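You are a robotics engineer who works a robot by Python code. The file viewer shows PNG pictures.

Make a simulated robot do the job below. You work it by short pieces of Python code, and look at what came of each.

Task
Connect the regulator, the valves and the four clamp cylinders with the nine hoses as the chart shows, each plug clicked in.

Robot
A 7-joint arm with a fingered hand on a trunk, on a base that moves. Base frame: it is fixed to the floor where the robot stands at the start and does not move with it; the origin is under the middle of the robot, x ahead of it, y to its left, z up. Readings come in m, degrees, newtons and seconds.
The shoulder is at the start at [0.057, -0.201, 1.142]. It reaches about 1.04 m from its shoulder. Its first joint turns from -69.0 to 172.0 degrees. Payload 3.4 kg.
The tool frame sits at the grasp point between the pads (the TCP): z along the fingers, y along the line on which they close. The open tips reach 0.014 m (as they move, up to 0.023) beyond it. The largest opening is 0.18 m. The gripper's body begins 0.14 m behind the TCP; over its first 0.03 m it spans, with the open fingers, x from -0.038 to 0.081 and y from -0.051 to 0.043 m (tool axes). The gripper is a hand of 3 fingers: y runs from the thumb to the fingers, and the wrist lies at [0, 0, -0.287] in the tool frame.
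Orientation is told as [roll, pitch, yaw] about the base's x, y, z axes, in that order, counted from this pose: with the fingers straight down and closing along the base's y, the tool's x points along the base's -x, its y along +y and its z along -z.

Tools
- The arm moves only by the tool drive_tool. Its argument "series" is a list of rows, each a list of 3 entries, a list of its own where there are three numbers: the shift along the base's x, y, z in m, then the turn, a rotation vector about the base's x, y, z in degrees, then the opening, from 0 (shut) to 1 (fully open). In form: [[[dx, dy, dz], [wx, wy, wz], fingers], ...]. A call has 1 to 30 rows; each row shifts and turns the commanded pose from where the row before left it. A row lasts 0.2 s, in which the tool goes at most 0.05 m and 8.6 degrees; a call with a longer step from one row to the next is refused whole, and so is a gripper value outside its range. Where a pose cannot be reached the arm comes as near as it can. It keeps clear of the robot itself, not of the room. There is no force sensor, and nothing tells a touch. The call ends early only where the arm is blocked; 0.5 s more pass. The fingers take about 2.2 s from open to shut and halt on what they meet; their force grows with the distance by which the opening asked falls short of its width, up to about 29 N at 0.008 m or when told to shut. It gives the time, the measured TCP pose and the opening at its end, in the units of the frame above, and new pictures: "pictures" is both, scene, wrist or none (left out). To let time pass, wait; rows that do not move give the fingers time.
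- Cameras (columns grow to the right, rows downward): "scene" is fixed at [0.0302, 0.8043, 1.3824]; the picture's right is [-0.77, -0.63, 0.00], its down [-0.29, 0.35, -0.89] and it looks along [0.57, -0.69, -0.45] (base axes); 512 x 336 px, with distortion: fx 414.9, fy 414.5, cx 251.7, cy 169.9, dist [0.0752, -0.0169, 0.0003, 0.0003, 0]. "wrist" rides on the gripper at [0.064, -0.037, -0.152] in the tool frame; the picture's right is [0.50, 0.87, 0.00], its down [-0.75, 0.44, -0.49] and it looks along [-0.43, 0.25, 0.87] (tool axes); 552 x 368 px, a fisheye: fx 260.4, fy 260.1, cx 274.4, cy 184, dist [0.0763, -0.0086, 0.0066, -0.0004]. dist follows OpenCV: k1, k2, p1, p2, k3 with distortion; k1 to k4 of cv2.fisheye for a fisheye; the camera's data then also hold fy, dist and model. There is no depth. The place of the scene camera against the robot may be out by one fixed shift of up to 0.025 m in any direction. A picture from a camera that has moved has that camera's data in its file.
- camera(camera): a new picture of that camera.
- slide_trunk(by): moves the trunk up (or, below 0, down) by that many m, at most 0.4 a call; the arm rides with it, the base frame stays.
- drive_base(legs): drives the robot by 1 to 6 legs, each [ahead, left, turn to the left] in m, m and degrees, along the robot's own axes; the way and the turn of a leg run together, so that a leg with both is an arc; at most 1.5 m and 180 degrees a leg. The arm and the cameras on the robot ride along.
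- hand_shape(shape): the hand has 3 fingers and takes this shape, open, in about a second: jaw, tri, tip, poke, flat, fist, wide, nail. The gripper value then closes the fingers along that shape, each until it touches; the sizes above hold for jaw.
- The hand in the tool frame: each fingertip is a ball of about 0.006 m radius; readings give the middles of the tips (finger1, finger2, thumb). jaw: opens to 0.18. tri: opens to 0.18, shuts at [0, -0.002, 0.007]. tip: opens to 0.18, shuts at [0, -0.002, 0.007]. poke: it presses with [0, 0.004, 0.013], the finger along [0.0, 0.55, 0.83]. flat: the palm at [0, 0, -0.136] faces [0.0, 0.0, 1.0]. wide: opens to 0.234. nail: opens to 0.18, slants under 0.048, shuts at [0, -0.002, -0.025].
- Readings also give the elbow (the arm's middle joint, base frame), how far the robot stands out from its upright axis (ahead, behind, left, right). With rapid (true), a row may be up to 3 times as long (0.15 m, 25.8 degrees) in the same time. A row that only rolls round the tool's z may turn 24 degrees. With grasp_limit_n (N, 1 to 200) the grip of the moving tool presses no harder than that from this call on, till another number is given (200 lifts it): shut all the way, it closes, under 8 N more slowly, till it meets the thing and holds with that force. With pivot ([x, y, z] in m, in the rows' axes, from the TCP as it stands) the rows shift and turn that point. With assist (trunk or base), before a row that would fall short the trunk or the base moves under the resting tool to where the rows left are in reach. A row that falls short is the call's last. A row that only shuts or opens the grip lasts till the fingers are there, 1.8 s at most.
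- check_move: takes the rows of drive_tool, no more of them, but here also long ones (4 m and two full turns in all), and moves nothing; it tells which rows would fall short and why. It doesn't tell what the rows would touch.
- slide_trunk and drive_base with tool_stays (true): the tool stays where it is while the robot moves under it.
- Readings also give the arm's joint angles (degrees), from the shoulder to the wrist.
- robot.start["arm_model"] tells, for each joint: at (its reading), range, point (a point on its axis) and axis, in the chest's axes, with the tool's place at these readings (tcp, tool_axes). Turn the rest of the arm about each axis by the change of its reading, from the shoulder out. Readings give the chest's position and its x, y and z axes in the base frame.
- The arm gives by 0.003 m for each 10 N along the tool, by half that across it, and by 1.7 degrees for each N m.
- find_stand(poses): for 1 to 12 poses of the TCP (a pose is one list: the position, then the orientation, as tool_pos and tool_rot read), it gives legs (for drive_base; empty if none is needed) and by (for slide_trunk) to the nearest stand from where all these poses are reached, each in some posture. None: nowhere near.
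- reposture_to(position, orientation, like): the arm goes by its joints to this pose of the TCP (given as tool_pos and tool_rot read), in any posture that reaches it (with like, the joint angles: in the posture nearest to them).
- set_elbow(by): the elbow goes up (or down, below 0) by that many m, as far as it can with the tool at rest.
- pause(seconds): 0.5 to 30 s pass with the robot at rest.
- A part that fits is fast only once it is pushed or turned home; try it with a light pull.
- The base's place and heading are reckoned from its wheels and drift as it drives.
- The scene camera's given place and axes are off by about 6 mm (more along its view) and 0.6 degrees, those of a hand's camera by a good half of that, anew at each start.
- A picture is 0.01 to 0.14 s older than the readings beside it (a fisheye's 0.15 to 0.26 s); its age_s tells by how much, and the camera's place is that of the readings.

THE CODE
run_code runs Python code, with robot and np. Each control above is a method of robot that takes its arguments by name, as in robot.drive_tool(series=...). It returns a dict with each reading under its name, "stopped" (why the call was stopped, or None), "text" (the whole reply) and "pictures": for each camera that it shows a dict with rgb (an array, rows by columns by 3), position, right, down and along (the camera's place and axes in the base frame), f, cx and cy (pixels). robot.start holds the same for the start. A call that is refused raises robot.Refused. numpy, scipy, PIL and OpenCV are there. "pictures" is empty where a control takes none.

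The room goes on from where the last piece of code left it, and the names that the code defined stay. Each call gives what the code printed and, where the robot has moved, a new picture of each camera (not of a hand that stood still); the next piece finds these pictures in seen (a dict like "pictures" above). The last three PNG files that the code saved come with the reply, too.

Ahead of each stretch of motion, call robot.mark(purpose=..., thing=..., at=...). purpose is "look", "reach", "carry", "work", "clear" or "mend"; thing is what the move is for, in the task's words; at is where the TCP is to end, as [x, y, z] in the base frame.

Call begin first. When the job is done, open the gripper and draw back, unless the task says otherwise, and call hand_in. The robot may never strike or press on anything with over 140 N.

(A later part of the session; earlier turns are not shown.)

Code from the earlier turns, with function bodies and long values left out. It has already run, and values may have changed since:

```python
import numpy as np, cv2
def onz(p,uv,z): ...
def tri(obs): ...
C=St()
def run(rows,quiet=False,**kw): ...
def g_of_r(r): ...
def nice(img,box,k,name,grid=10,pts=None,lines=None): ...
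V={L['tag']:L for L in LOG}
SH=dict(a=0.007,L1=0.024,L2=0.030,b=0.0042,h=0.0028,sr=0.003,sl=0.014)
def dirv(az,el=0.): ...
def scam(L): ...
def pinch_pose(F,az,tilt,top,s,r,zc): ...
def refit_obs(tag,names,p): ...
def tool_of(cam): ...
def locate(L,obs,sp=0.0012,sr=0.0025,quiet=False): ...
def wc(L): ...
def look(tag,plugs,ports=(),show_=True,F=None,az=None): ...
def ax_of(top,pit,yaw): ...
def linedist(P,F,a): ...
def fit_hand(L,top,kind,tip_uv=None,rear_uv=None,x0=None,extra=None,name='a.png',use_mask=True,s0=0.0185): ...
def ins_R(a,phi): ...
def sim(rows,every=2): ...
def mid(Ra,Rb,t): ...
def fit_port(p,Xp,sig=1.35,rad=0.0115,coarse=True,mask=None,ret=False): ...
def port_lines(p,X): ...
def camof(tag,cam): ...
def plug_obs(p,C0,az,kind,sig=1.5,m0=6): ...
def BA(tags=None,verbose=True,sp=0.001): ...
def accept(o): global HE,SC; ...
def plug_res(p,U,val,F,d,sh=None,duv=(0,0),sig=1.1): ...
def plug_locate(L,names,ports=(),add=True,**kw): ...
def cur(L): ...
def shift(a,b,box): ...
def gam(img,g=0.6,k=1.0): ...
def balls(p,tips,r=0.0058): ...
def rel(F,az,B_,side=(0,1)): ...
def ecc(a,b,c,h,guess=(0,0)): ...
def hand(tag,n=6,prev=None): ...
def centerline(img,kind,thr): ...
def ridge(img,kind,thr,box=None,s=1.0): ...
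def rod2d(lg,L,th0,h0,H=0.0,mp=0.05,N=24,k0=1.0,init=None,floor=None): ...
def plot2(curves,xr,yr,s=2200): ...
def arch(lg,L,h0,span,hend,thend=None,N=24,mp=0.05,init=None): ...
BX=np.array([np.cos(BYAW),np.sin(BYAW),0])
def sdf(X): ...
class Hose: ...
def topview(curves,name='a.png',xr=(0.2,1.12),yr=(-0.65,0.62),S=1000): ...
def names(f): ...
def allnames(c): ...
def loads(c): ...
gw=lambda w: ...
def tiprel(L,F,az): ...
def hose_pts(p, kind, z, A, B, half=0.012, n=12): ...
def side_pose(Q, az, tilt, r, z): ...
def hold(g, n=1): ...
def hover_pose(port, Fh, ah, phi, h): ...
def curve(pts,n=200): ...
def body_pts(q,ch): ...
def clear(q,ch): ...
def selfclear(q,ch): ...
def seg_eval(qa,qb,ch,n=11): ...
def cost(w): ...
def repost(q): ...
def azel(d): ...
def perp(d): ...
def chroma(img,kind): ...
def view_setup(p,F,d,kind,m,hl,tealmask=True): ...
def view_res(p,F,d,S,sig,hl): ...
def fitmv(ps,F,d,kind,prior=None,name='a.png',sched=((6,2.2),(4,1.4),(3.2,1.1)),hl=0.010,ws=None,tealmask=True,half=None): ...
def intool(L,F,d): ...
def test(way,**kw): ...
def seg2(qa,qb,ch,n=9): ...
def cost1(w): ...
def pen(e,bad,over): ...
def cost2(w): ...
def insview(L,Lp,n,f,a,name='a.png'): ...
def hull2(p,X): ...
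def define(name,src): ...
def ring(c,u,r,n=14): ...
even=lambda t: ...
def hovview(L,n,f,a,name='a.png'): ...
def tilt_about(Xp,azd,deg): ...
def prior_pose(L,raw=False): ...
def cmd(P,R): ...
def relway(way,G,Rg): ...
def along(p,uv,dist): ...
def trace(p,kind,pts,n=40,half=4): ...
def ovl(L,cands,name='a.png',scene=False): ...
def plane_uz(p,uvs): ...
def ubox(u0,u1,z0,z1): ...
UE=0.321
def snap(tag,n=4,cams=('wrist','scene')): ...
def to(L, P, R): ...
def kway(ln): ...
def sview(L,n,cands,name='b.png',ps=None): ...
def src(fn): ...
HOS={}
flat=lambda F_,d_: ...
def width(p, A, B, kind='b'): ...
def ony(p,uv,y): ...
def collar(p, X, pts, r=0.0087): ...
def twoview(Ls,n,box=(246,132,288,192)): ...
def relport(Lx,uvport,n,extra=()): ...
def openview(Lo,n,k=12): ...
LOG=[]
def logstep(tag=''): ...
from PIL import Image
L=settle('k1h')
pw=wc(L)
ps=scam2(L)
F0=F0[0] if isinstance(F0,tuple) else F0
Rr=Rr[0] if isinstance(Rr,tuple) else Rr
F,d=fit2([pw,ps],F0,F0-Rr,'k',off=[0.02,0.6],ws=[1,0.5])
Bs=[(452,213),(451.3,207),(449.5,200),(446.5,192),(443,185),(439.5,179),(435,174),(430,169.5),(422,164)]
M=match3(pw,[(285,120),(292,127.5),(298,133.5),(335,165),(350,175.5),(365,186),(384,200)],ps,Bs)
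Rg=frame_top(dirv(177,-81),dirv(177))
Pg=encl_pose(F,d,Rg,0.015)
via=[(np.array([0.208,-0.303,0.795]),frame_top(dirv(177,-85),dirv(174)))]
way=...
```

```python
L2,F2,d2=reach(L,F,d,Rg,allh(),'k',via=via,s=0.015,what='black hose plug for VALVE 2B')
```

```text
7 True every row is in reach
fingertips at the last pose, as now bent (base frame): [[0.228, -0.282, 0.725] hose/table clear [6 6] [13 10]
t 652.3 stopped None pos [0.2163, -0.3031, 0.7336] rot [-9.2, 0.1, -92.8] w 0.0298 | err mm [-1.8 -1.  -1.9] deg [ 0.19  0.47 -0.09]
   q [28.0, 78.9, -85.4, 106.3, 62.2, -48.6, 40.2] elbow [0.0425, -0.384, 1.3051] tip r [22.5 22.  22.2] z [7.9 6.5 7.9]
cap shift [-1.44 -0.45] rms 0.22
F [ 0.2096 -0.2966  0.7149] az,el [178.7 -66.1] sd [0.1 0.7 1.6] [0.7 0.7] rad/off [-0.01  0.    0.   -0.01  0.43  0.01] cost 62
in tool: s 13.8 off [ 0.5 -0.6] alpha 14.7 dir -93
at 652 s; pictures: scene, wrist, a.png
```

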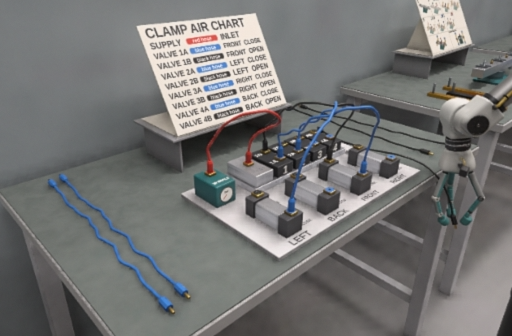

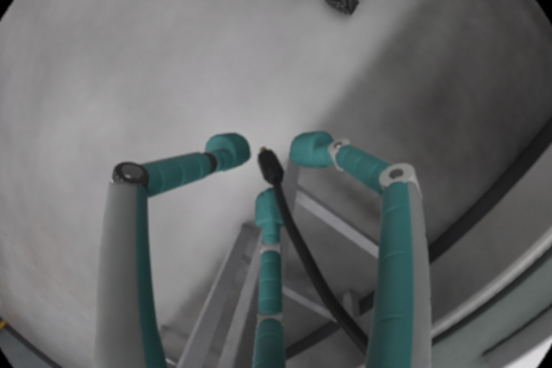

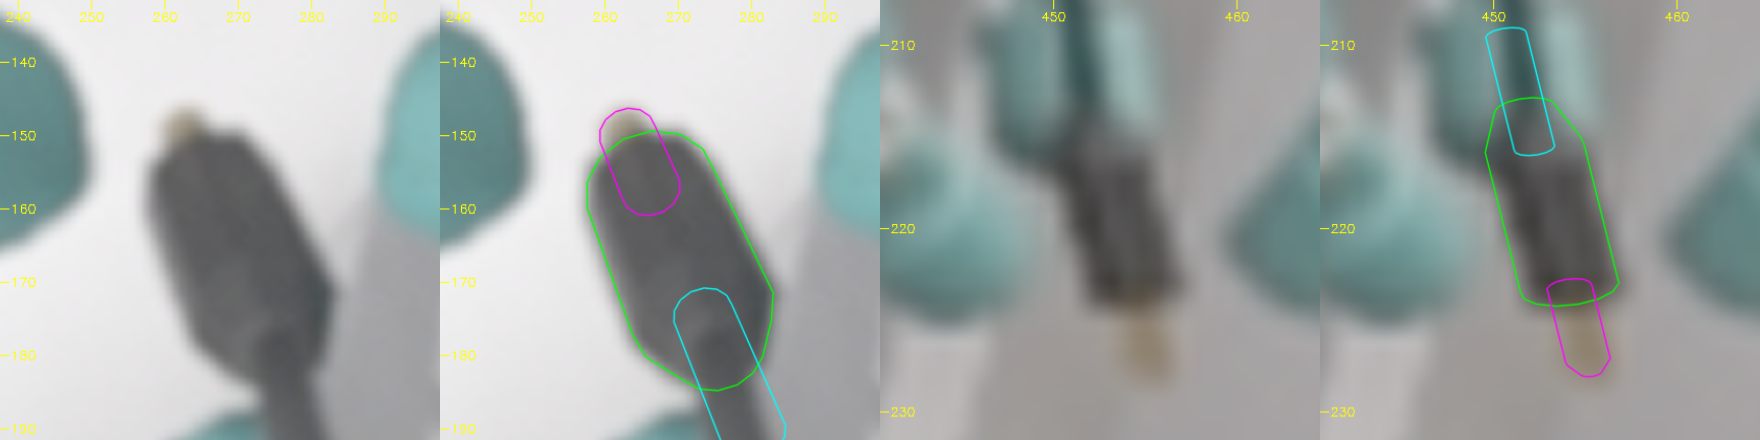

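```python
L3=light(pit=15)
```

```text
t 653.6 stopped None pos [0.2157, -0.3019, 0.7323] rot [-9.2, 0.1, -92.8] w 0.0115 | err mm [-2.4  0.2 -3.2] deg [ 0.19  0.47 -0.09]
   q [27.9, 78.9, -85.4, 106.4, 62.0, -48.5, 40.4] elbow [0.0425, -0.384, 1.3051] tip r [11.4 12.8 11.2] z [7.  7.1 7.4]
tips r [11.4 12.8 11.2] az off [1. 3. 0.]
at 654 s; pictures: scene, wrist, a.png
```

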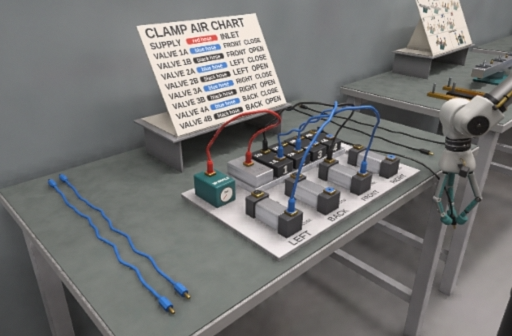

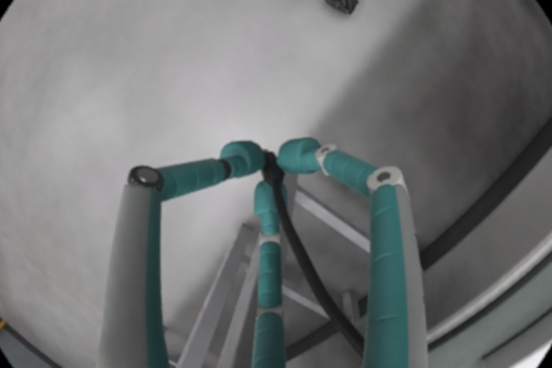

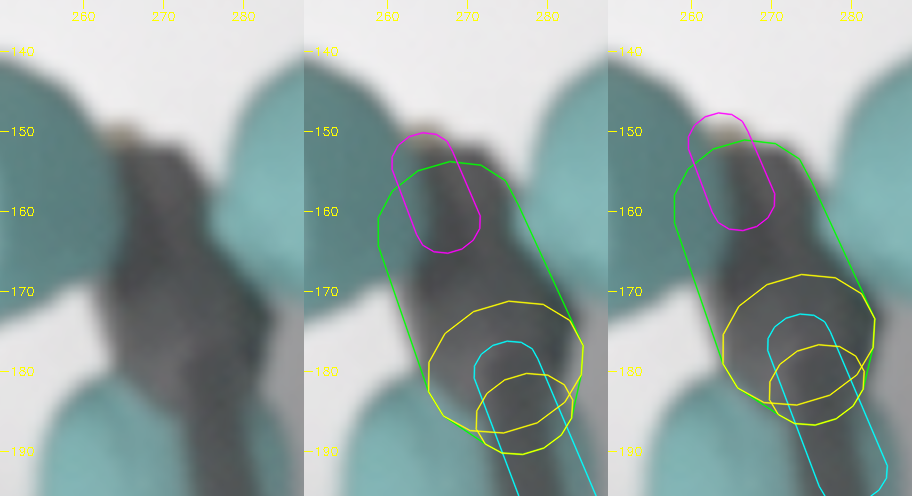

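```python
f,a=fa2(L3,14.5,14,0)
W1=[((0.205,-0.30,0.87),Rg),((0.33,-0.335,1.10),thR(190,-35,4)),((0.48,-0.365,1.34),thR(205,-35,17))]
X=allh(('B',))
for th in (325,335,345,352):
    W2=[((0.37,-0.39,1.355),thR(270,-45,25)),((0.28,-0.36,1.29),thR(315,-45,22)),((0.31,-0.27,1.18),thR(min(th,340),-45,8)),((0.355,-0.17,1.15),thR(th)),((0.41,-0.135,1.125),thR(th)),((0.48,-0.135,1.085),thR(th)),((0.61,-0.115,1.02),insR(a,th)),hov('2B',f,a,th),hov('2B',f,a,th,-0.024)]
    wy=[cmd(np.array(P),R)+(0,) for P,R in W1+W2]
    t=robot.check_move(series=longrows(wy))['text']; print(th,t[:330].replace('\n',' '))
    for h in (0.028,-0.014):
        P,R=hov('2B',f,a,th,h); A=fing_pts(P,R,0.012); A[:,3]+=np.tile([0.001,0.003,0.004,0.003]+[0]*14,3); B_=P+BODY[:,:3]@R.T
        print('   ',h,{k:[round(1e3*((np.linalg.norm(A[i*18:i*18+18,None,:3]-polypts(v,8)[None],axis=2).min(1)-A[i*18:i*18+18,3]).min()-0.003)) for i in range(3)]+[round(1e3*(np.linalg.norm(B_[:,None]-polypts(v,8)[None],axis=2).min(1)-BODY[:,3]).min()-3)] for k,v in HOS.items() if k in('H1','K1','H2')},'wrist dist %.3f'%np.linalg.norm(P-R[:,2]*0.287-[-0.025,-0.015,1.394]))
print({k:v.round(3).tolist() for k,v in HOS.items()})
```

```text
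325 every row is in reach fingertips at the last pose, as now bent (base frame): [[0.633, -0.09, 0.915], [0.646, -0.073, 0.915], [0.653, -0.091, 0.911]]
    0.028 {'H1': [81, 66, 93, 152], 'K1': [68, 36, 67, 123], 'H2': [33, 50, 60, 120]} wrist dist 0.751
    -0.014 {'H1': [81, 62, 94, 123], 'K1': [68, 22, 67, 96], 'H2': [30, 49, 60, 95]} wrist dist 0.760
335 every row is in reach fingertips at the last pose, as now bent (base frame): [[0.635, -0.092, 0.915], [0.644, -0.073, 0.915], [0.654, -0.09, 0.911]]
    0.028 {'H1': [84, 62, 93, 151], 'K1': [70, 35, 65, 121], 'H2': [37, 47, 61, 122]} wrist dist 0.755
    -0.014 {'H1': [84, 56, 93, 121], 'K1': [70, 20, 66, 93], 'H2': [35, 47, 61, 96]} wrist dist 0.764
345 every row is in reach fingertips at the last pose, as now bent (base frame): [[0.636, -0.093, 0.915], [0.642, -0.073, 0.915], [0.655, -0.088, 0.911]]
    0.028 {'H1': [86, 60, 92, 149], 'K1': [71, 35, 63, 117], 'H2': [40, 44, 61, 123]} wrist dist 0.758
    -0.014 {'H1': [86, 51, 92, 119], 'K1': [71, 21, 63, 89], 'H2': [39, 44, 62, 97]} wrist dist 0.767
352 every row is in reach fingertips at the last pose, as now bent (base frame): [[0.637, -0.094, 0.915], [0.64, -0.073, 0.915], [0.655, -0.086, 0.911]]
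    0.028 {'H1': [87, 58, 91, 147], 'K1': [71, 36, 61, 115], 'H2': [43, 42, 61, 123]} wrist dist 0.759
    -0.014 {'H1': [87, 48, 91, 117], 'K1': [71, 23, 61, 86], 'H2': [41, 41, 62, 97]} wrist dist 0.768
{'H1': [[0.597, -0.001, 0.932], [0.597, -0.001, 0.968], [0.588, 0.008, 0.981], [0.565, 0.018, 0.995], [0.538, 0.02, 1.012], [0.501, 0.02, 1.047], [0.46, 0.018, 1.06], [0.42, 0.017, 1.085], [0.372, 0.01, 1.098], [0.355, -0.006, 1.08], [0.361, -0.024, 1.055], [0.376, -0.05, 1.006], [0.386, -0.06, 0.97], [0.395, -0.064, 0.929]], 'R': [[0.665, 0.189, 0.939], [0.665, 0.189, 0.975], [0.623, 0.21, 1.031], [0.592, 0.21, 1.066], [0.572, 0.185, 1.081], [0.557, 0.13, 1.081], [0.561, 0.076, 1.059], [0.577, 0.032, 1.026], [0.597, 0.036, 1.004], [0.61, 0.076, 1.002], [0.641, 0.078, 0.968], [0.641, 0.078, 0.932]], 'K1': [[0.656, -0.009, 0.932], [0.656, -0.009, 0.968], [0.607, 0.025, 1.027], [0.563, 0.034, 1.057], [0.54, 0.036, 1.07], [0.52, 0.039, 1.082], [0.485, 0.032, 1.089], [0.44, 0.011, 1.086], [0.414, 0.006, 1.093], [0.408, -0.001, 1.088], [0.418, -0.017, 1.065], [0.45, -0.044, 1.021], [0.495, -0.077, 0.964], [0.495, -0.077, 0.928]], 'H2': [[0.588, -0.07, 0.932], [0.588, -0.07, 0.97], [0.55, -0.06, 1.02], [0.49, -0.02, 1.08], [0.45, 0.04, 1.12], [0.43, 0.11, 1.09], [0.43, 0.17, 1.02], [0.43, 0.19, 0.96], [0.429, 0.192, 0.929]], 'B': [[0.222, -0.296, 0.742], [0.227, -0.296, 0.766], [0.233, -0.297, 0.778], [0.238, -0.298, 0.786], [0.263, -0.302, 0.82], [0.272, -0.302, 0.83], [0.282, -0.303, 0.837], [0.295, -0.306, 0.844]]}
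at 654 s; pictures: scene, wrist
```

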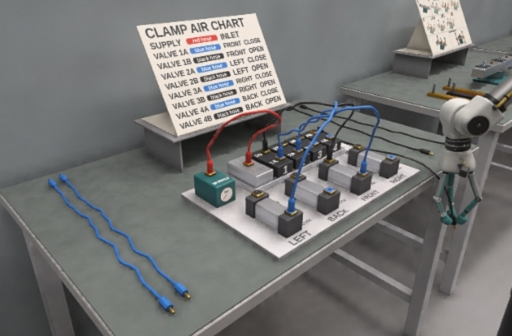

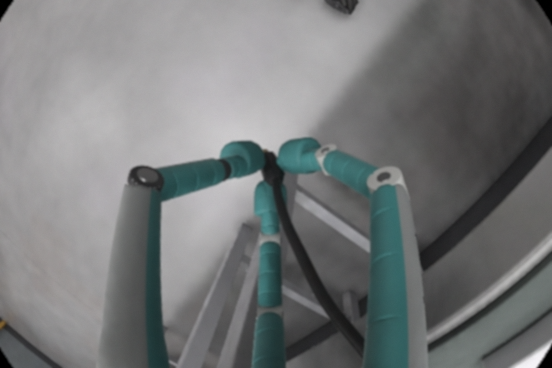

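```python
HOS.pop('B',None)
robot.mark(purpose='reach',thing='black hose plug for VALVE 2B',at=C.cp.round(3).tolist())
run(hold(0,3),grasp_limit_n=10.5); print(spiral()); L4=snap('firm',n=2,cams=('wrist',))
W1=[((0.205,-0.30,0.87),Rg),((0.31,-0.33,1.10),thR(190,-35,4)),((0.43,-0.36,1.335),thR(215,-35,17))]
az=np.abs((np.degrees(np.arctan2(C.tips[:,1],C.tips[:,0]))-[30,150,-90]+180)%360-180).max()
if az<9:
    print(carry([W1],'black hose to VALVE 2B',box=4,v=0.045,w=8.4))
L5=snap('top',n=2)
Image.fromarray(np.hstack([nice(gam(wc(x)['rgb'],0.55,1.25),(246,134,292,200),10,None,10) for x in (L3,L4,L5)])).save('a.png')
```

```text
t 654.4 stopped None pos [0.2157, -0.3019, 0.7322] rot [-9.2, 0.1, -92.8] w 0.0132 | err mm [-2.4  0.2 -3.3] deg [ 0.19  0.47 -0.09]
   q [27.9, 78.8, -85.4, 106.3, 62.0, -48.5, 40.4] elbow [0.0425, -0.384, 1.3051] tip r [11.4 11.6 10.7] z [7.  6.  6.1]
tips r [11.4 11.6 10.7] az off [ 1. -1. -1.]
t 658.8 stopped None pos [0.429, -0.3663, 1.3313] rot [5.7, -15.9, -55.9] w 0.0122 | err mm [-0.6 -0.9 -2.5] deg [-0.11  0.24 -0.22]
   q [65.4, 80.3, -30.3, 113.4, 83.4, -116.9, -9.9] elbow [0.0742, -0.3865, 1.3915] tip r [12.1 12.8  8.5] z [7.  6.3 6.5]
19 tips r [12.1 12.8  8.5] az off [-8. -4. -1.]
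True
at 660 s; pictures: scene, wrist, a.png
```

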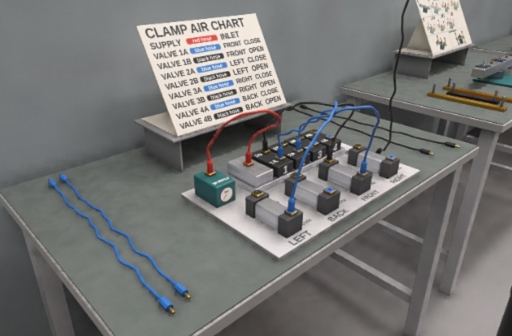

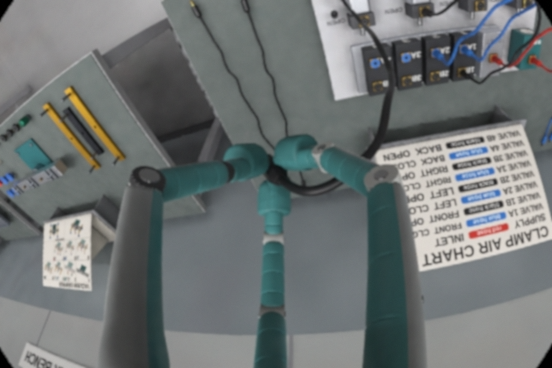

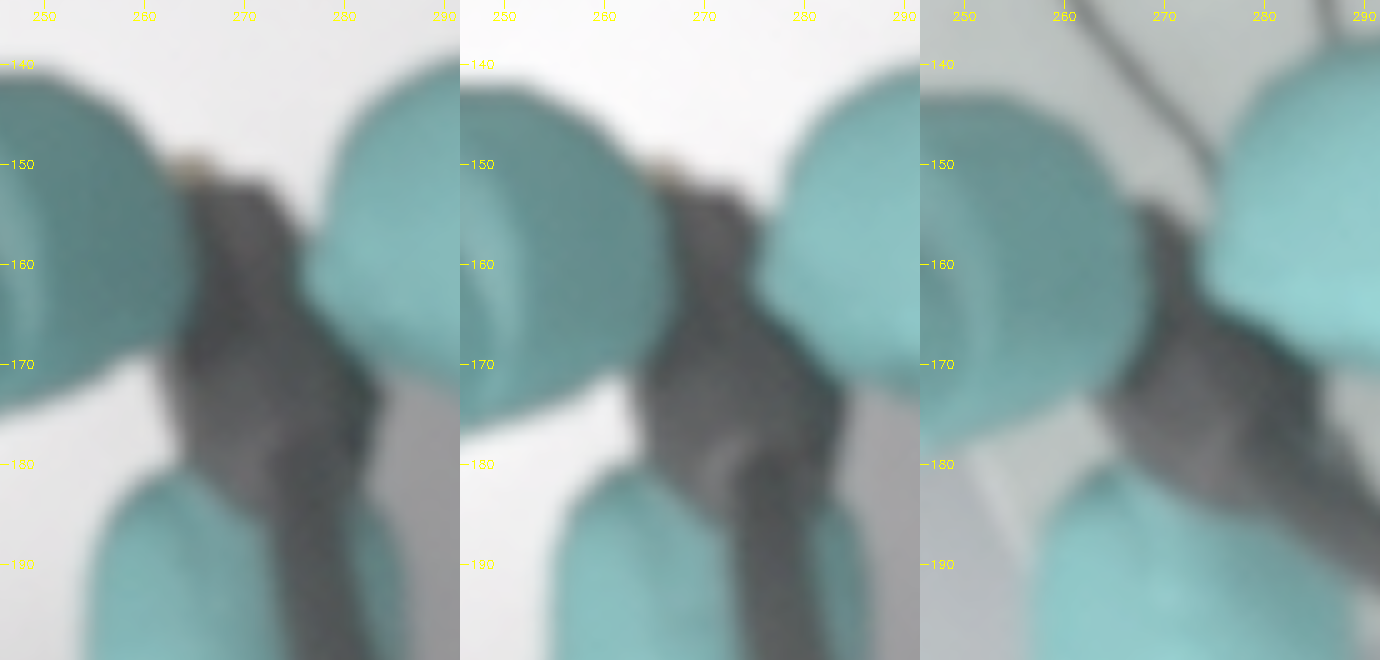

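```python
print(type(LOG),len(LOG)); e=LOG[-1]; print(type(e), e.keys() if isinstance(e,dict) else [type(x) for x in e])
print(spiral(L5['tips']))
print(str(e)[:600])
```

```text
<class 'list'> 44
<class 'dict'> dict_keys(['tag', 'p', 'R', 'tips', 'q', 'stand', 'wrist', 'scene', 'g', 'cp', 'cR'])
tips r [12.1 12.8  8.5] az off [-8. -4. -1.]
{'tag': 'top', 'p': array([ 0.429 , -0.3663,  1.3313]), 'R': array([[-0.53918968,  0.80871131,  0.23507554],
       [ 0.79637983,  0.58039811, -0.17005057],
       [-0.27395922,  0.09551991, -0.95698605]]), 'tips': array([[ 0.0112,  0.0045,  0.007 ],
       [-0.0106,  0.0072,  0.0063],
       [-0.0001, -0.0085,  0.0065]]), 'q': array([  65.4,   80.3,  -30.3,  113.4,   83.4, -116.9,   -9.9]), 'stand': 2, 'wrist': {'position': array([ 0.3304, -0.3094,  1.4567]), 'right': array([ 0.4318,  0.9003, -0.0544]), 'down': array([ 0.6432, -0.2651,  0.7184]), 'along': array([ 0.6323, -0.3452, -0.6936]), '
at 660 s; pictures: none, as the robot has not moved
```

```python
for k,v in V.items():
    if isinstance(v,dict) and 'tips' in v and v.get('g',1)==0: print(k,np.round(v['p'],2),spiral(np.array(v['tips'])),(np.array(v['tips'])[:,2]*1e3).round(1))
L6=snap('top2',n=3); print(spiral(L6['tips']))
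ovl2(L6,[fa2(L6,14.5,20,0),fa2(L6,14.5,28,0),fa2(L6,17,28,0)],k=9,g=0.55,box=(250,134,296,200))
r=robot.camera(camera='wrist'); print(r['text'][:300])
```

```text
e10 [0.31 0.39 0.75] tips r [11.6 11.4  9.2] az off [-2. -2.  2.] [7.5 7.1 5.9]
f1 [0.51 0.27 1.34] tips r [12.3 11.4  9.2] az off [ 3. -6.  2.] [6.4 6.6 5.9]
f2 [0.51 0.27 1.34] tips r [12.3 11.4  9.2] az off [ 3. -6.  2.] [6.4 6.6 5.9]
f3 [0.3  0.3  0.76] tips r [21.6 11.6  4.1] az off [129.  87.   6.] [-0.8  5.   6.6]
g9 [0.35 0.23 0.75] tips r [10.7 10.4 11.4] az off [ 4. -7. -1.] [5.6 5.8 6.2]
h1 [0.4  0.32 1.17] tips r [10.4 10.  11.4] az off [ 0.  5. -1.] [6.6 5.7 6.2]
h2 [ 0.59 -0.01  0.97] tips r [ 8.8  9.8 12.7] az off [-14.   3.   1.] [5.3 5.9 6.5]
h3 [ 0.6  -0.01  0.94] tips r [ 9.6  9.8 12.7] az off [-3.  3.  1.] [5.4 5.9 6.5]
h4 [ 0.6  -0.01  0.92] tips r [11.2 11.5  7.8] az off [ 23. -16.  -2.] [3.8 4.4 3.1]
h5 [ 0.6  -0.01  0.92] tips r [ 9.9 10.7 10. ] az off [ 13. -16.   3.] [6.  5.6 4.8]
h6 [ 0.6  -0.01  0.93] tips r [ 9.9 11.3 11.2] az off [13. -8.  2.] [6.  6.7 4.9]
j5 [ 0.39 -0.07  0.97] tips r [12.3  9.9  7.9] az off [-1. 12.  2.] [6.7 6.2 6.3]
in8 [0.43 0.19 0.94] tips r [10.2 14.3  8.3] az off [13. -5.  7.] [5.7 5.6 5.1]
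inP [0.43 0.19 0.93] tips r [10.5 14.   6.4] az off [17. -9. -8.] [6.3 6.1 5. ]
inL [0.42 0.19 0.94] tips r [10.8 11.3  8.8] az off [-1. -3.  2.] [6.2 7.1 5. ]
k7 [ 0.35 -0.18  1.15] tips r [10.4 12.1  9.4] az off [ 6. -4. -2.] [5.9 7.1 6.4]
k8 [ 0.65 -0.01  0.97] tips r [10.4 11.2  9.4] az off [ 6. -4. -2.] [5.9 7.  6.4]
k8b [ 0.65 -0.01  0.97] tips r [10.4 11.2  9.4] az off [ 6. -4. -2.] [5.9 7.  6.4]
in3 [0.43 0.19 0.95] tips r [ 9.8 12.4  9.4] az off [ 9. -8.  1.] [6.4 5.5 6.2]
k9 [ 0.66 -0.02  0.95] tips r [10.  12.9  8.1] az off [-0. -8.  3.] [5.7 6.8 5.1]
inA [0.42 0.19 0.93] tips r [11.  12.3  8.1] az off [ 9. -5.  0.] [5.9 6.3 4. ]
firm [ 0.22 -0.3   0.73] tips r [11.4 11.6 10.7] az off [ 1. -1. -1.] [7.  6.  6.1]
hovFO [ 0.49 -0.09  0.97] tips r [13.5 10.   7.7] az off [ 1. -7.  3.] [7.3 6.3 6.6]
pre2A [ 0.44 -0.19  1.08] tips r [11.6 10.   9. ] az off [ 6. -7.  4.] [5.7 7.6 5.7]
hov2A [ 0.59 -0.08  0.97] tips r [13.5  9.9  9. ] az off [ 8. -2.  4.] [7.1 6.3 5.7]
hovLC [0.43 0.19 0.97] tips r [ 8.4 12.6  8.3] az off [12. -3. -1.] [6.  6.8 4.8]
touch [0.43 0.19 0.94] tips r [10.2 12.8  8.3] az off [13. -8. -1.] [5.7 5.5 6.2]
touch2 [0.43 0.19 0.94] tips r [10.2 14.3  8.1] az off [13. -5.  4.] [5.7 5.6 5.9]
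clear [0.43 0.19 0.94] tips r [10.2 14.3  8.3] az off [13. -5.  7.] [5.7 5.6 5.1]
inB [0.43 0.19 0.93] tips r [ 8.9 14.9  5.1] az off [18. -4.  0.] [6.8 7.4 4.1]
regrip [0.43 0.19 0.93] tips r [10.3 10.8 10.7] az off [-5.  4.  3.] [5.5 6.7 6.6]
st [0.43 0.19 0.93] tips r [10.6 13.3  7.1] az off [  1. -10.   2.] [5.9 7.2 3.2]
clr [0.43 0.19 0.95] tips r [10.9 13.   6.7] az off [ 2. -2.  9.] [7.2 6.8 3.8]
pre2B [ 0.48 -0.14  1.08] tips r [5.5 5.  2.7] az off [  8. -31.   4.] [7.6 8.  6. ]
drop [ 0.48 -0.14  1.08] tips r [5.5 5.  2.7] az off [  8. -31.   4.] [7.6 8.  6. ]
top [ 0.43 -0.37  1.33] tips r [12.1 12.8  8.5] az off [-8. -4. -1.] [7.  6.3 6.5]
tips r [12.1 12.8  8.5] az off [-8. -4. -1.]
taken
at 663 s; pictures: a.png
```

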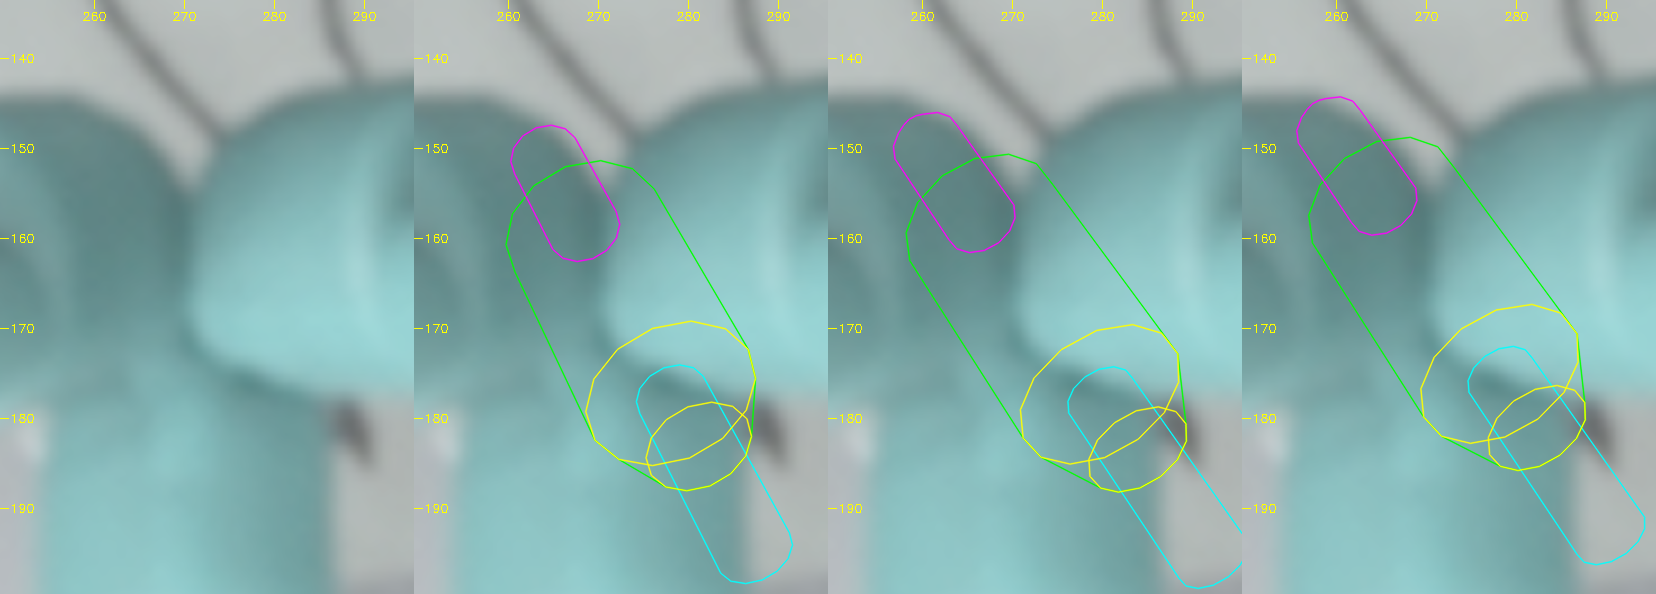

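```python
L=still('drop2'); pw=wc(L); ps=scam(L)
Image.fromarray(cv2.resize(np.clip(pw['rgb'],0,255).astype(np.uint8),None,fx=3,fy=3,interpolation=cv2.INTER_CUBIC)).save('w.png')
Image.fromarray(nice(gam(ps['rgb'],0.8,1.1),(280,60,512,240),6,None,20)).save('s.png')
```

```text
at 663 s; pictures: w.png, s.png
```

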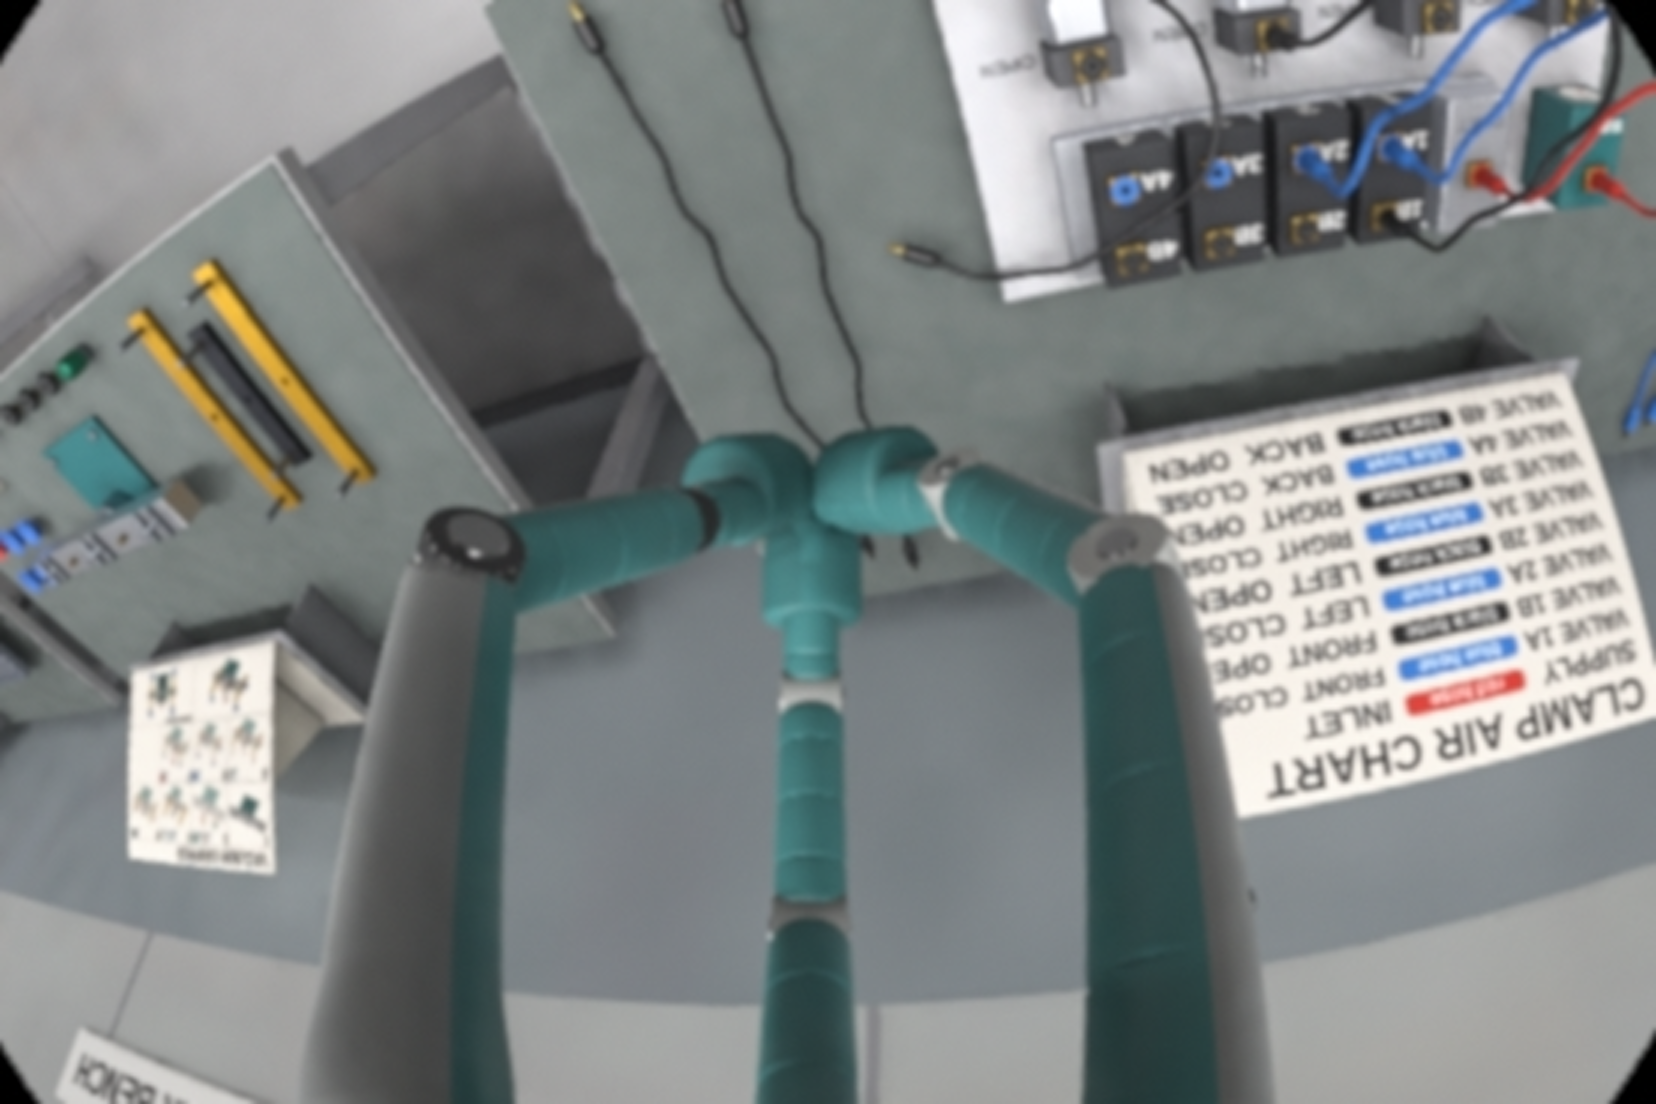

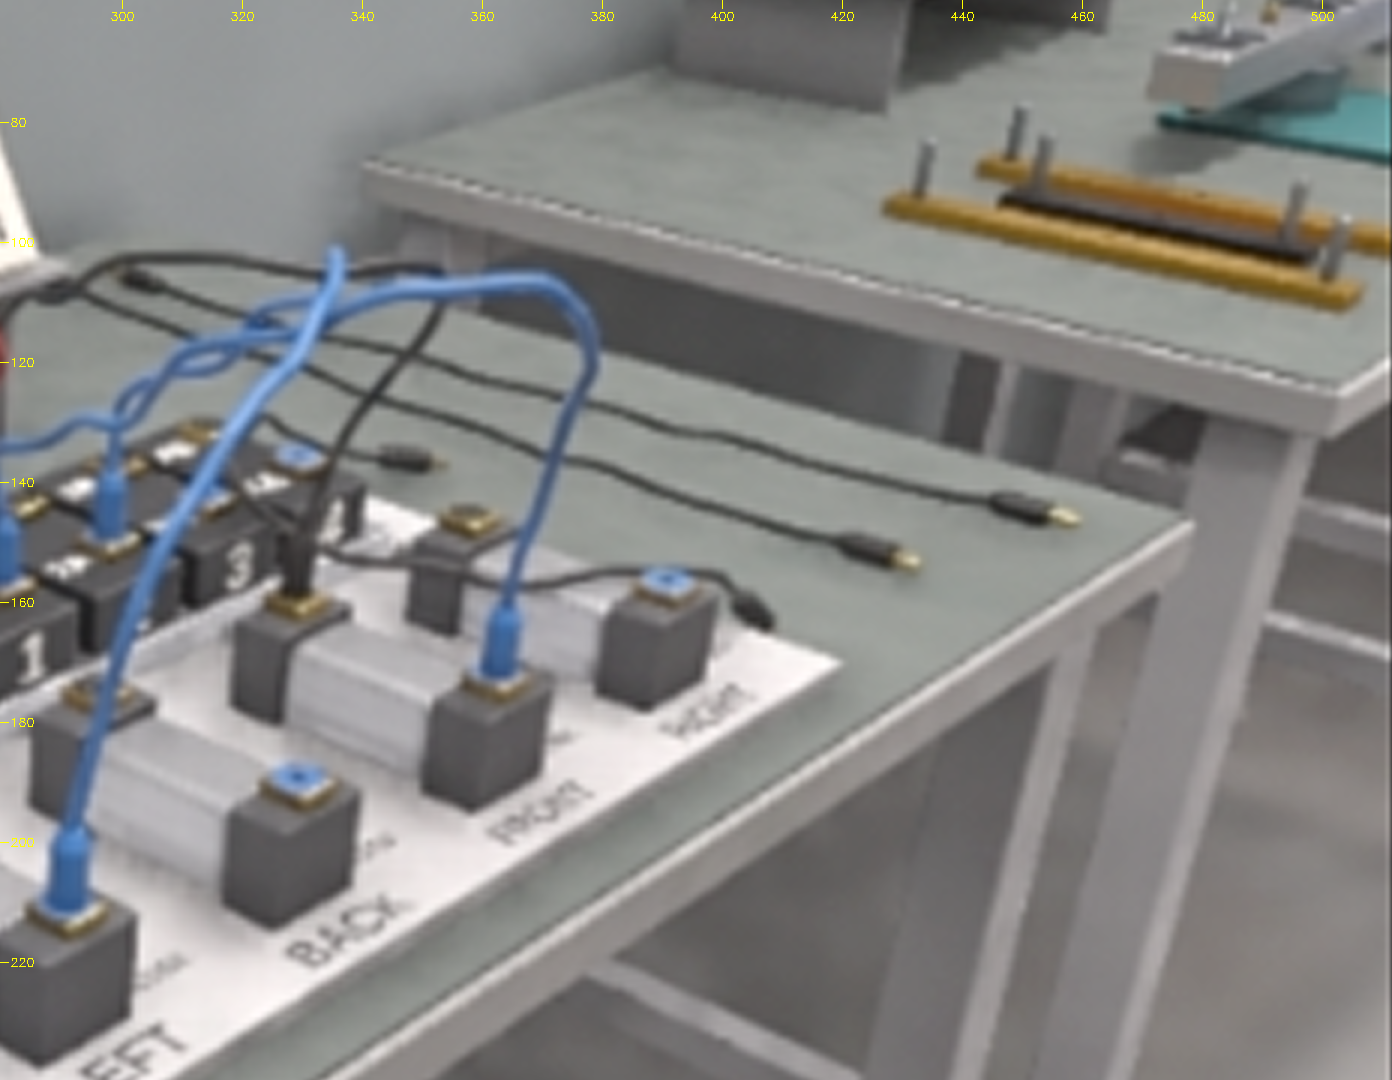

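```python
print(onz(ps,[407.5,164],0.85)[0],onz(ps,[402,158],0.872)[0],onz(pw,[310,86],0.852)[0],onz(pw,[298,83],0.852)[0])
wy=[cmd(np.array(P),R)+(g_of_r(0.018),) for P,R in [((0.39,-0.31,1.10),thR(260,-35,4)),((0.362,-0.275,0.955),thR(280))]]
rows=prep(wy,box=3,v=0.045)
robot.mark(purpose='mend',thing='dropped black hose',at=wy[-1][0].round(3).tolist())
run(rows+hold(g_of_r(0.018),1),grasp_limit_n=14)
L=still('k1rec3'); pw=wc(L); ps=scam2(L)
Image.fromarray(cv2.resize(np.clip(pw['rgb'],0,255).astype(np.uint8),None,fx=3,fy=3,interpolation=cv2.INTER_CUBIC)).save('w.png')
Image.fromarray(nice(gam(ps['rgb'],0.7,1.1),(340,110,440,190),12,None,10)).save('s.png')
```

```text
[ 0.36308201 -0.29564558  0.85      ] [ 0.37517509 -0.27703316  0.872     ] [ 0.59610423 -0.36670083  0.852     ] [ 0.5770703 -0.3907596  0.852    ]
12 every row is in reach
fingertips at the last pose, as now bent (base frame): [[0.355, -0.279, 0.945], [0.364, -0.277, 0.945], [0.361, -0.286, 0.945]]
hose  [400 395 379 354 325 297 271 247 227 208 188 177 173]
solid [439 431 410 374 331 288 246 205 163 121  87  67  61]
body  [458 454 443 416 385 354 325 295 265 236 213 200 195]
t 665.7 stopped None pos [0.3605, -0.2803, 0.952] rot [-0.1, 0.1, 10.0] w 0.024 | err mm [-1.   0.2 -1.8] deg [-0.12  0.08 -0.09]
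   q [36.0, 86.6, -60.2, 121.7, 73.9, -71.5, -63.2] elbow [0.0305, -0.3963, 1.3662] tip r [18.2 17.8 18.2] z [6.6 7.2 7. ]
cap shift [-0.89  0.28] rms 0.21
at 666 s; pictures: scene, wrist, w.png, s.png
```

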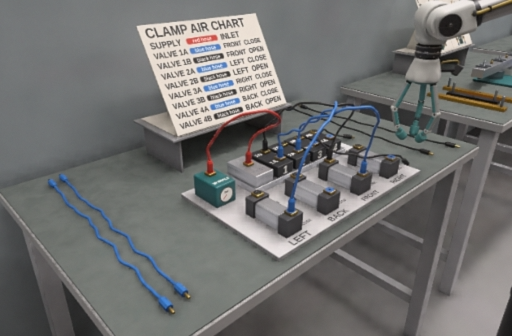

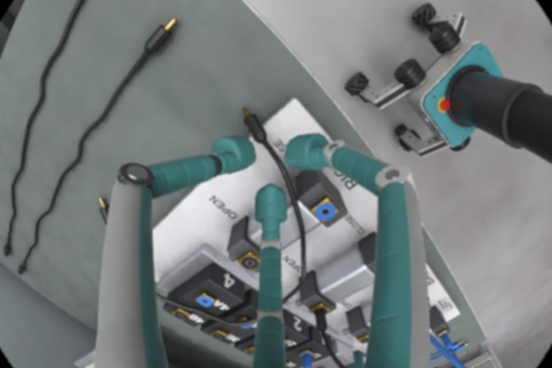

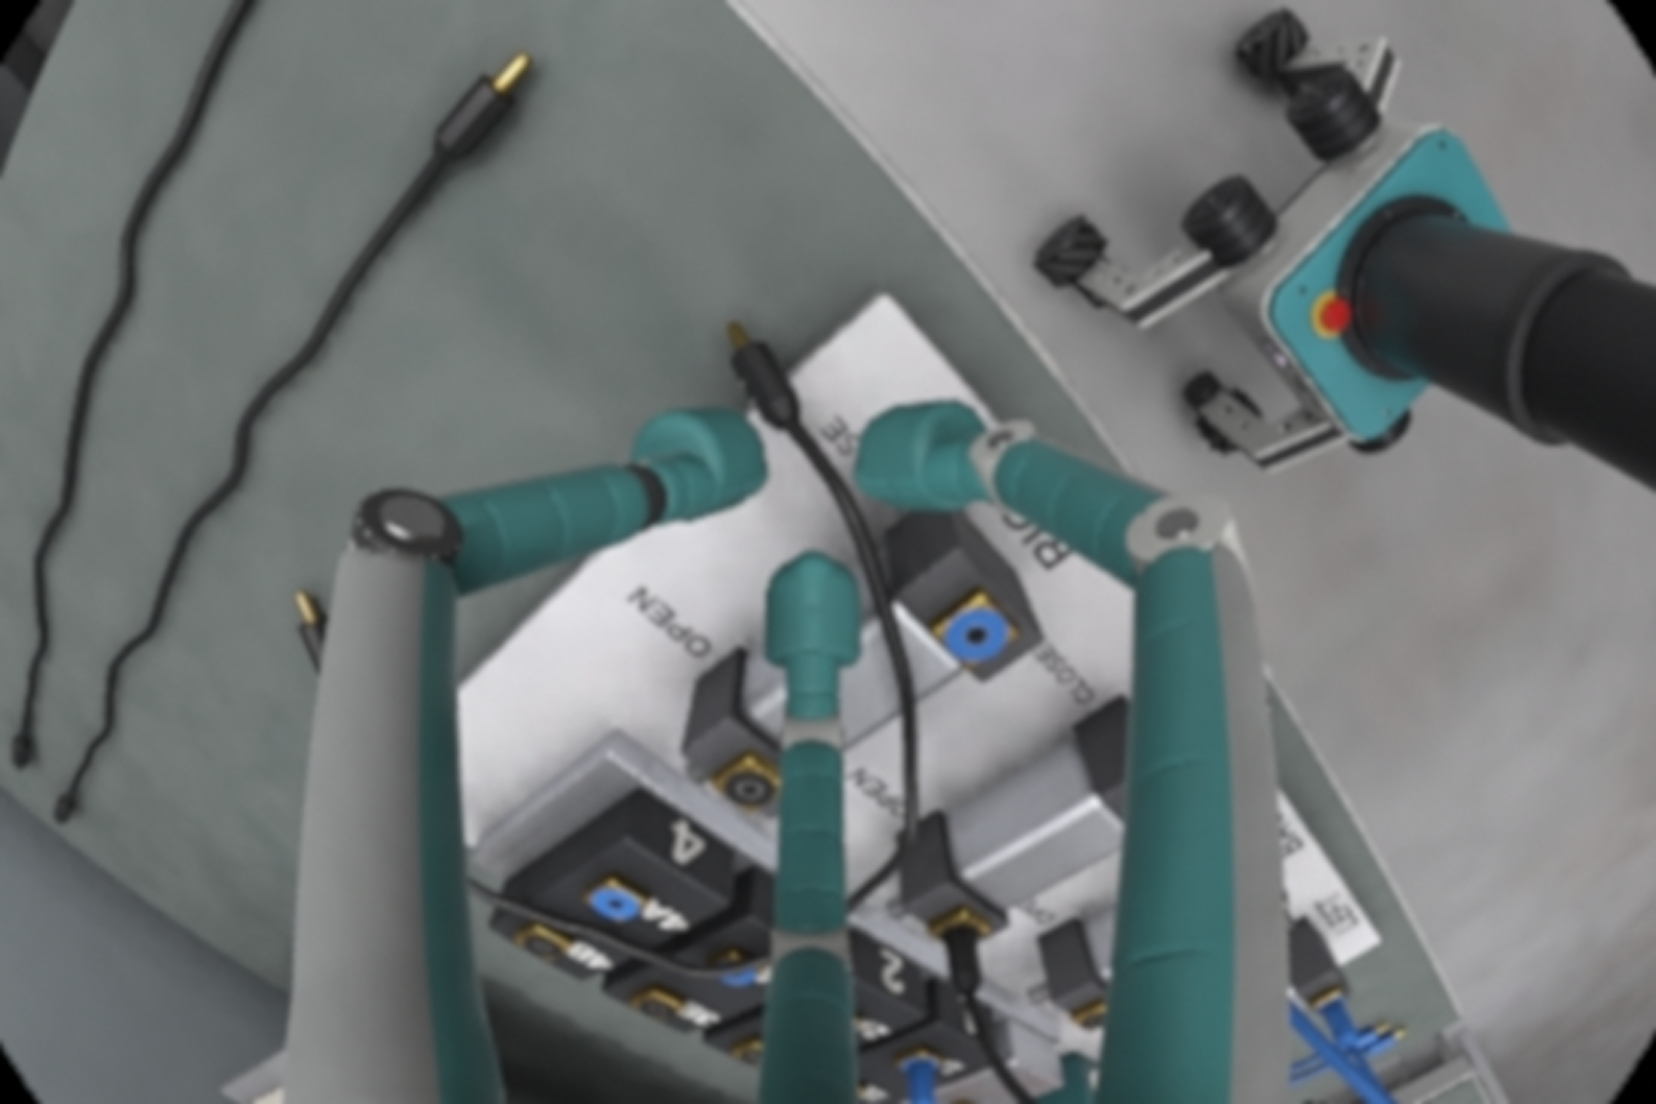

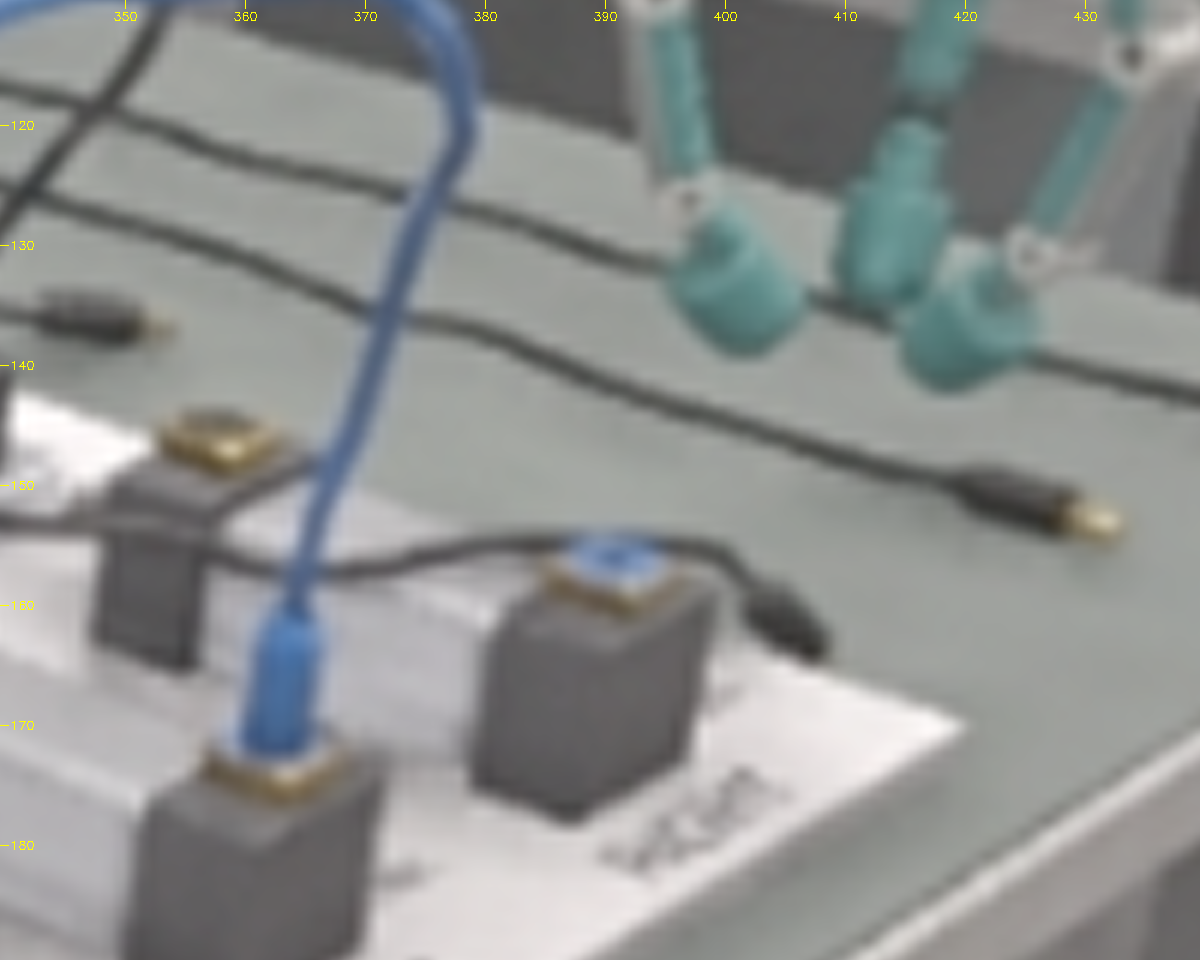

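```python
aloc(L,skip=('RO','3A','3B','4B','2B')); pw=wc(L)
F0=tri([(pw,[249.5,118]),(ps,[407,163])]); Rr=tri([(pw,[261.5,138]),(ps,[402.3,158.7])]); print(F0,Rr)
F,d=fit2([pw,ps],F0[0],F0[0]-Rr[0],'k',off=[0.02,0.6],ws=[1,0.5])
Bs=[(402,158.5),(399.5,155.5),(395,154.7),(383,154.8),(377,155.7),(371,157),(365,157.3),(359,156),(352,153.6),(342,153)]
M=match3(pw,[(266,146),(274,157),(282,168),(291,187),(298,210),(303,240),(302,280)],ps,Bs); print(M.round(4)); print('rear',F-d*SH['L2'])
```

```text
located [ 0.3615 -0.2713  0.9539] vs prior [0.2 3.1 0.8] {'RC': 0.3, '4A': 0.1}
(array([ 0.36443913, -0.29574332,  0.85442442]), [array([ 0.8, -1.5]), array([-0.6, -0.3])]) (array([ 0.37071217, -0.27605036,  0.87201888]), [array([-0.4,  0.7]), array([0.3, 0.1])])
F [ 0.3664 -0.2956  0.8532] az,el [-102.5  -39.3] sd [0.4 0.2 1.5] [0.5 1.3] rad/off [ 0.02 -0.    0.   -0.02  0.38  0.15] cost 167
[[ 0.3719 -0.2689  0.8772  0.063 ]
 [ 0.373  -0.2583  0.8859  0.0178]
 [ 0.3747 -0.2473  0.8922  0.021 ]
 [ 0.3822 -0.2301  0.8979  0.0562]
 [ 0.3957 -0.2093  0.9013  0.0529]
 [ 0.4225 -0.1769  0.898   0.0577]
 [ 0.4618 -0.1425  0.9091  0.0795]]
rear [ 0.37129305 -0.27353016  0.87167537]
at 666 s; pictures: a.png
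```

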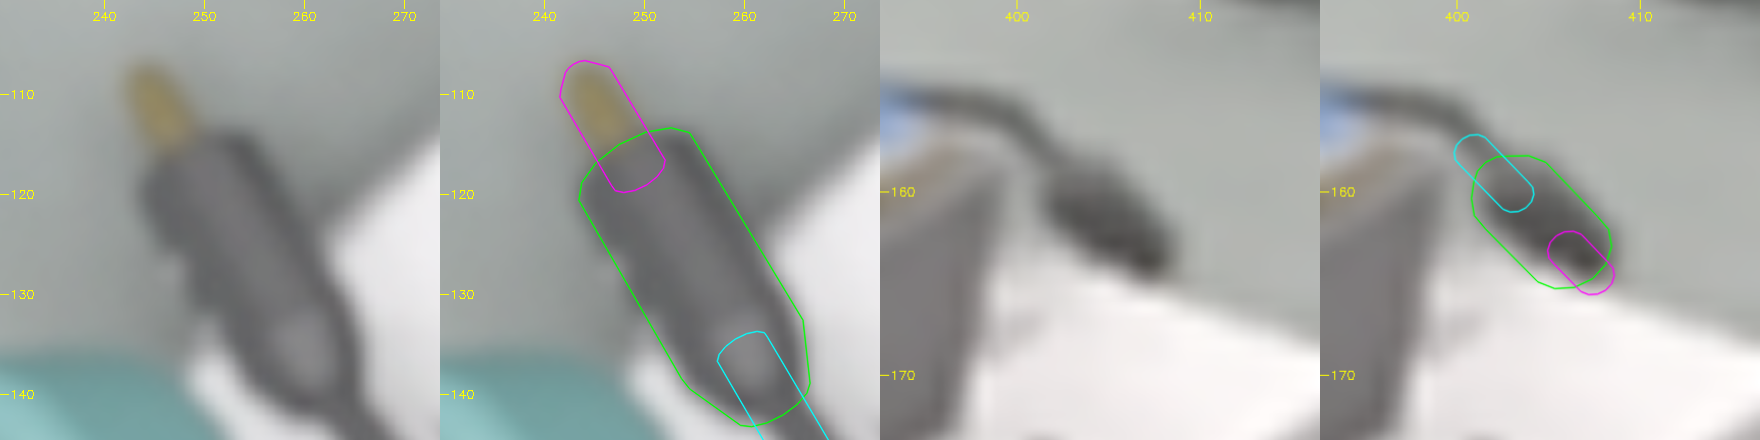

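```python
HOS['B']=np.vstack([F-d*SH['L2'],M[:,:3]])
Hp=np.array([0.3729,-0.2595,0.8845]); Rp=thR(293,83,22); Pp=Hp-dirv(173)*(-1)*(-1)*0.0025-Rp[:,2]*0.0035
print(Pp)
way=[to(L,Pp-Rp[:,2]*0.03,Rp)+(g_of_r(0.019),),to(L,Pp,Rp)+(g_of_r(0.018),)]
rows=prep(way,box=2,v=0.018)
WA=[((0.385,-0.275,0.95),thR(293,83,10)),((0.43,-0.29,1.12),thR(290)),((0.50,-0.34,1.29),thR(285,-28,14)),((0.60,-0.385,1.375),thR(280,-28,28)),((0.735,-0.405,1.385),thR(275,-28,40))]
WB=[((0.705,-0.405,1.335),thR(268,-28,35)),((0.60,-0.39,1.228),thR(255,-28,24)),((0.45,-0.36,1.078),thR(232,-28,10)),((0.29,-0.331,0.915),thR(203)),((0.252,-0.325,0.866),thR(198)),((0.229,-0.322,0.828),thR(198))]
print(robot.check_move(series=longrows(way+[cmd(np.array(P),R)+(0,) for P,R in WA+WB]))['text'][:300])
```

```text
[ 0.37522158 -0.26110602  0.88774514]
7 every row is in reach
fingertips at the last pose, as now bent (base frame): [[0.355, -0.266, 0.879], [0.385, -0.255, 0.885], [0.381, -0.284, 0.874]]
hose  [48 46 38 29 20  8  2  1]
solid [61 59 53 46 40 31 21 18]
body  [168 166 160 151 140 126 114 109]
every row is in reach
fingertips at the last pose, as now bent (base frame): [[0.23, -0.31, 0.818], [0.24, -0.341, 0.818], [0.209, -0.334, 0.818]]
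at 666 s; pictures: scene, wrist
```

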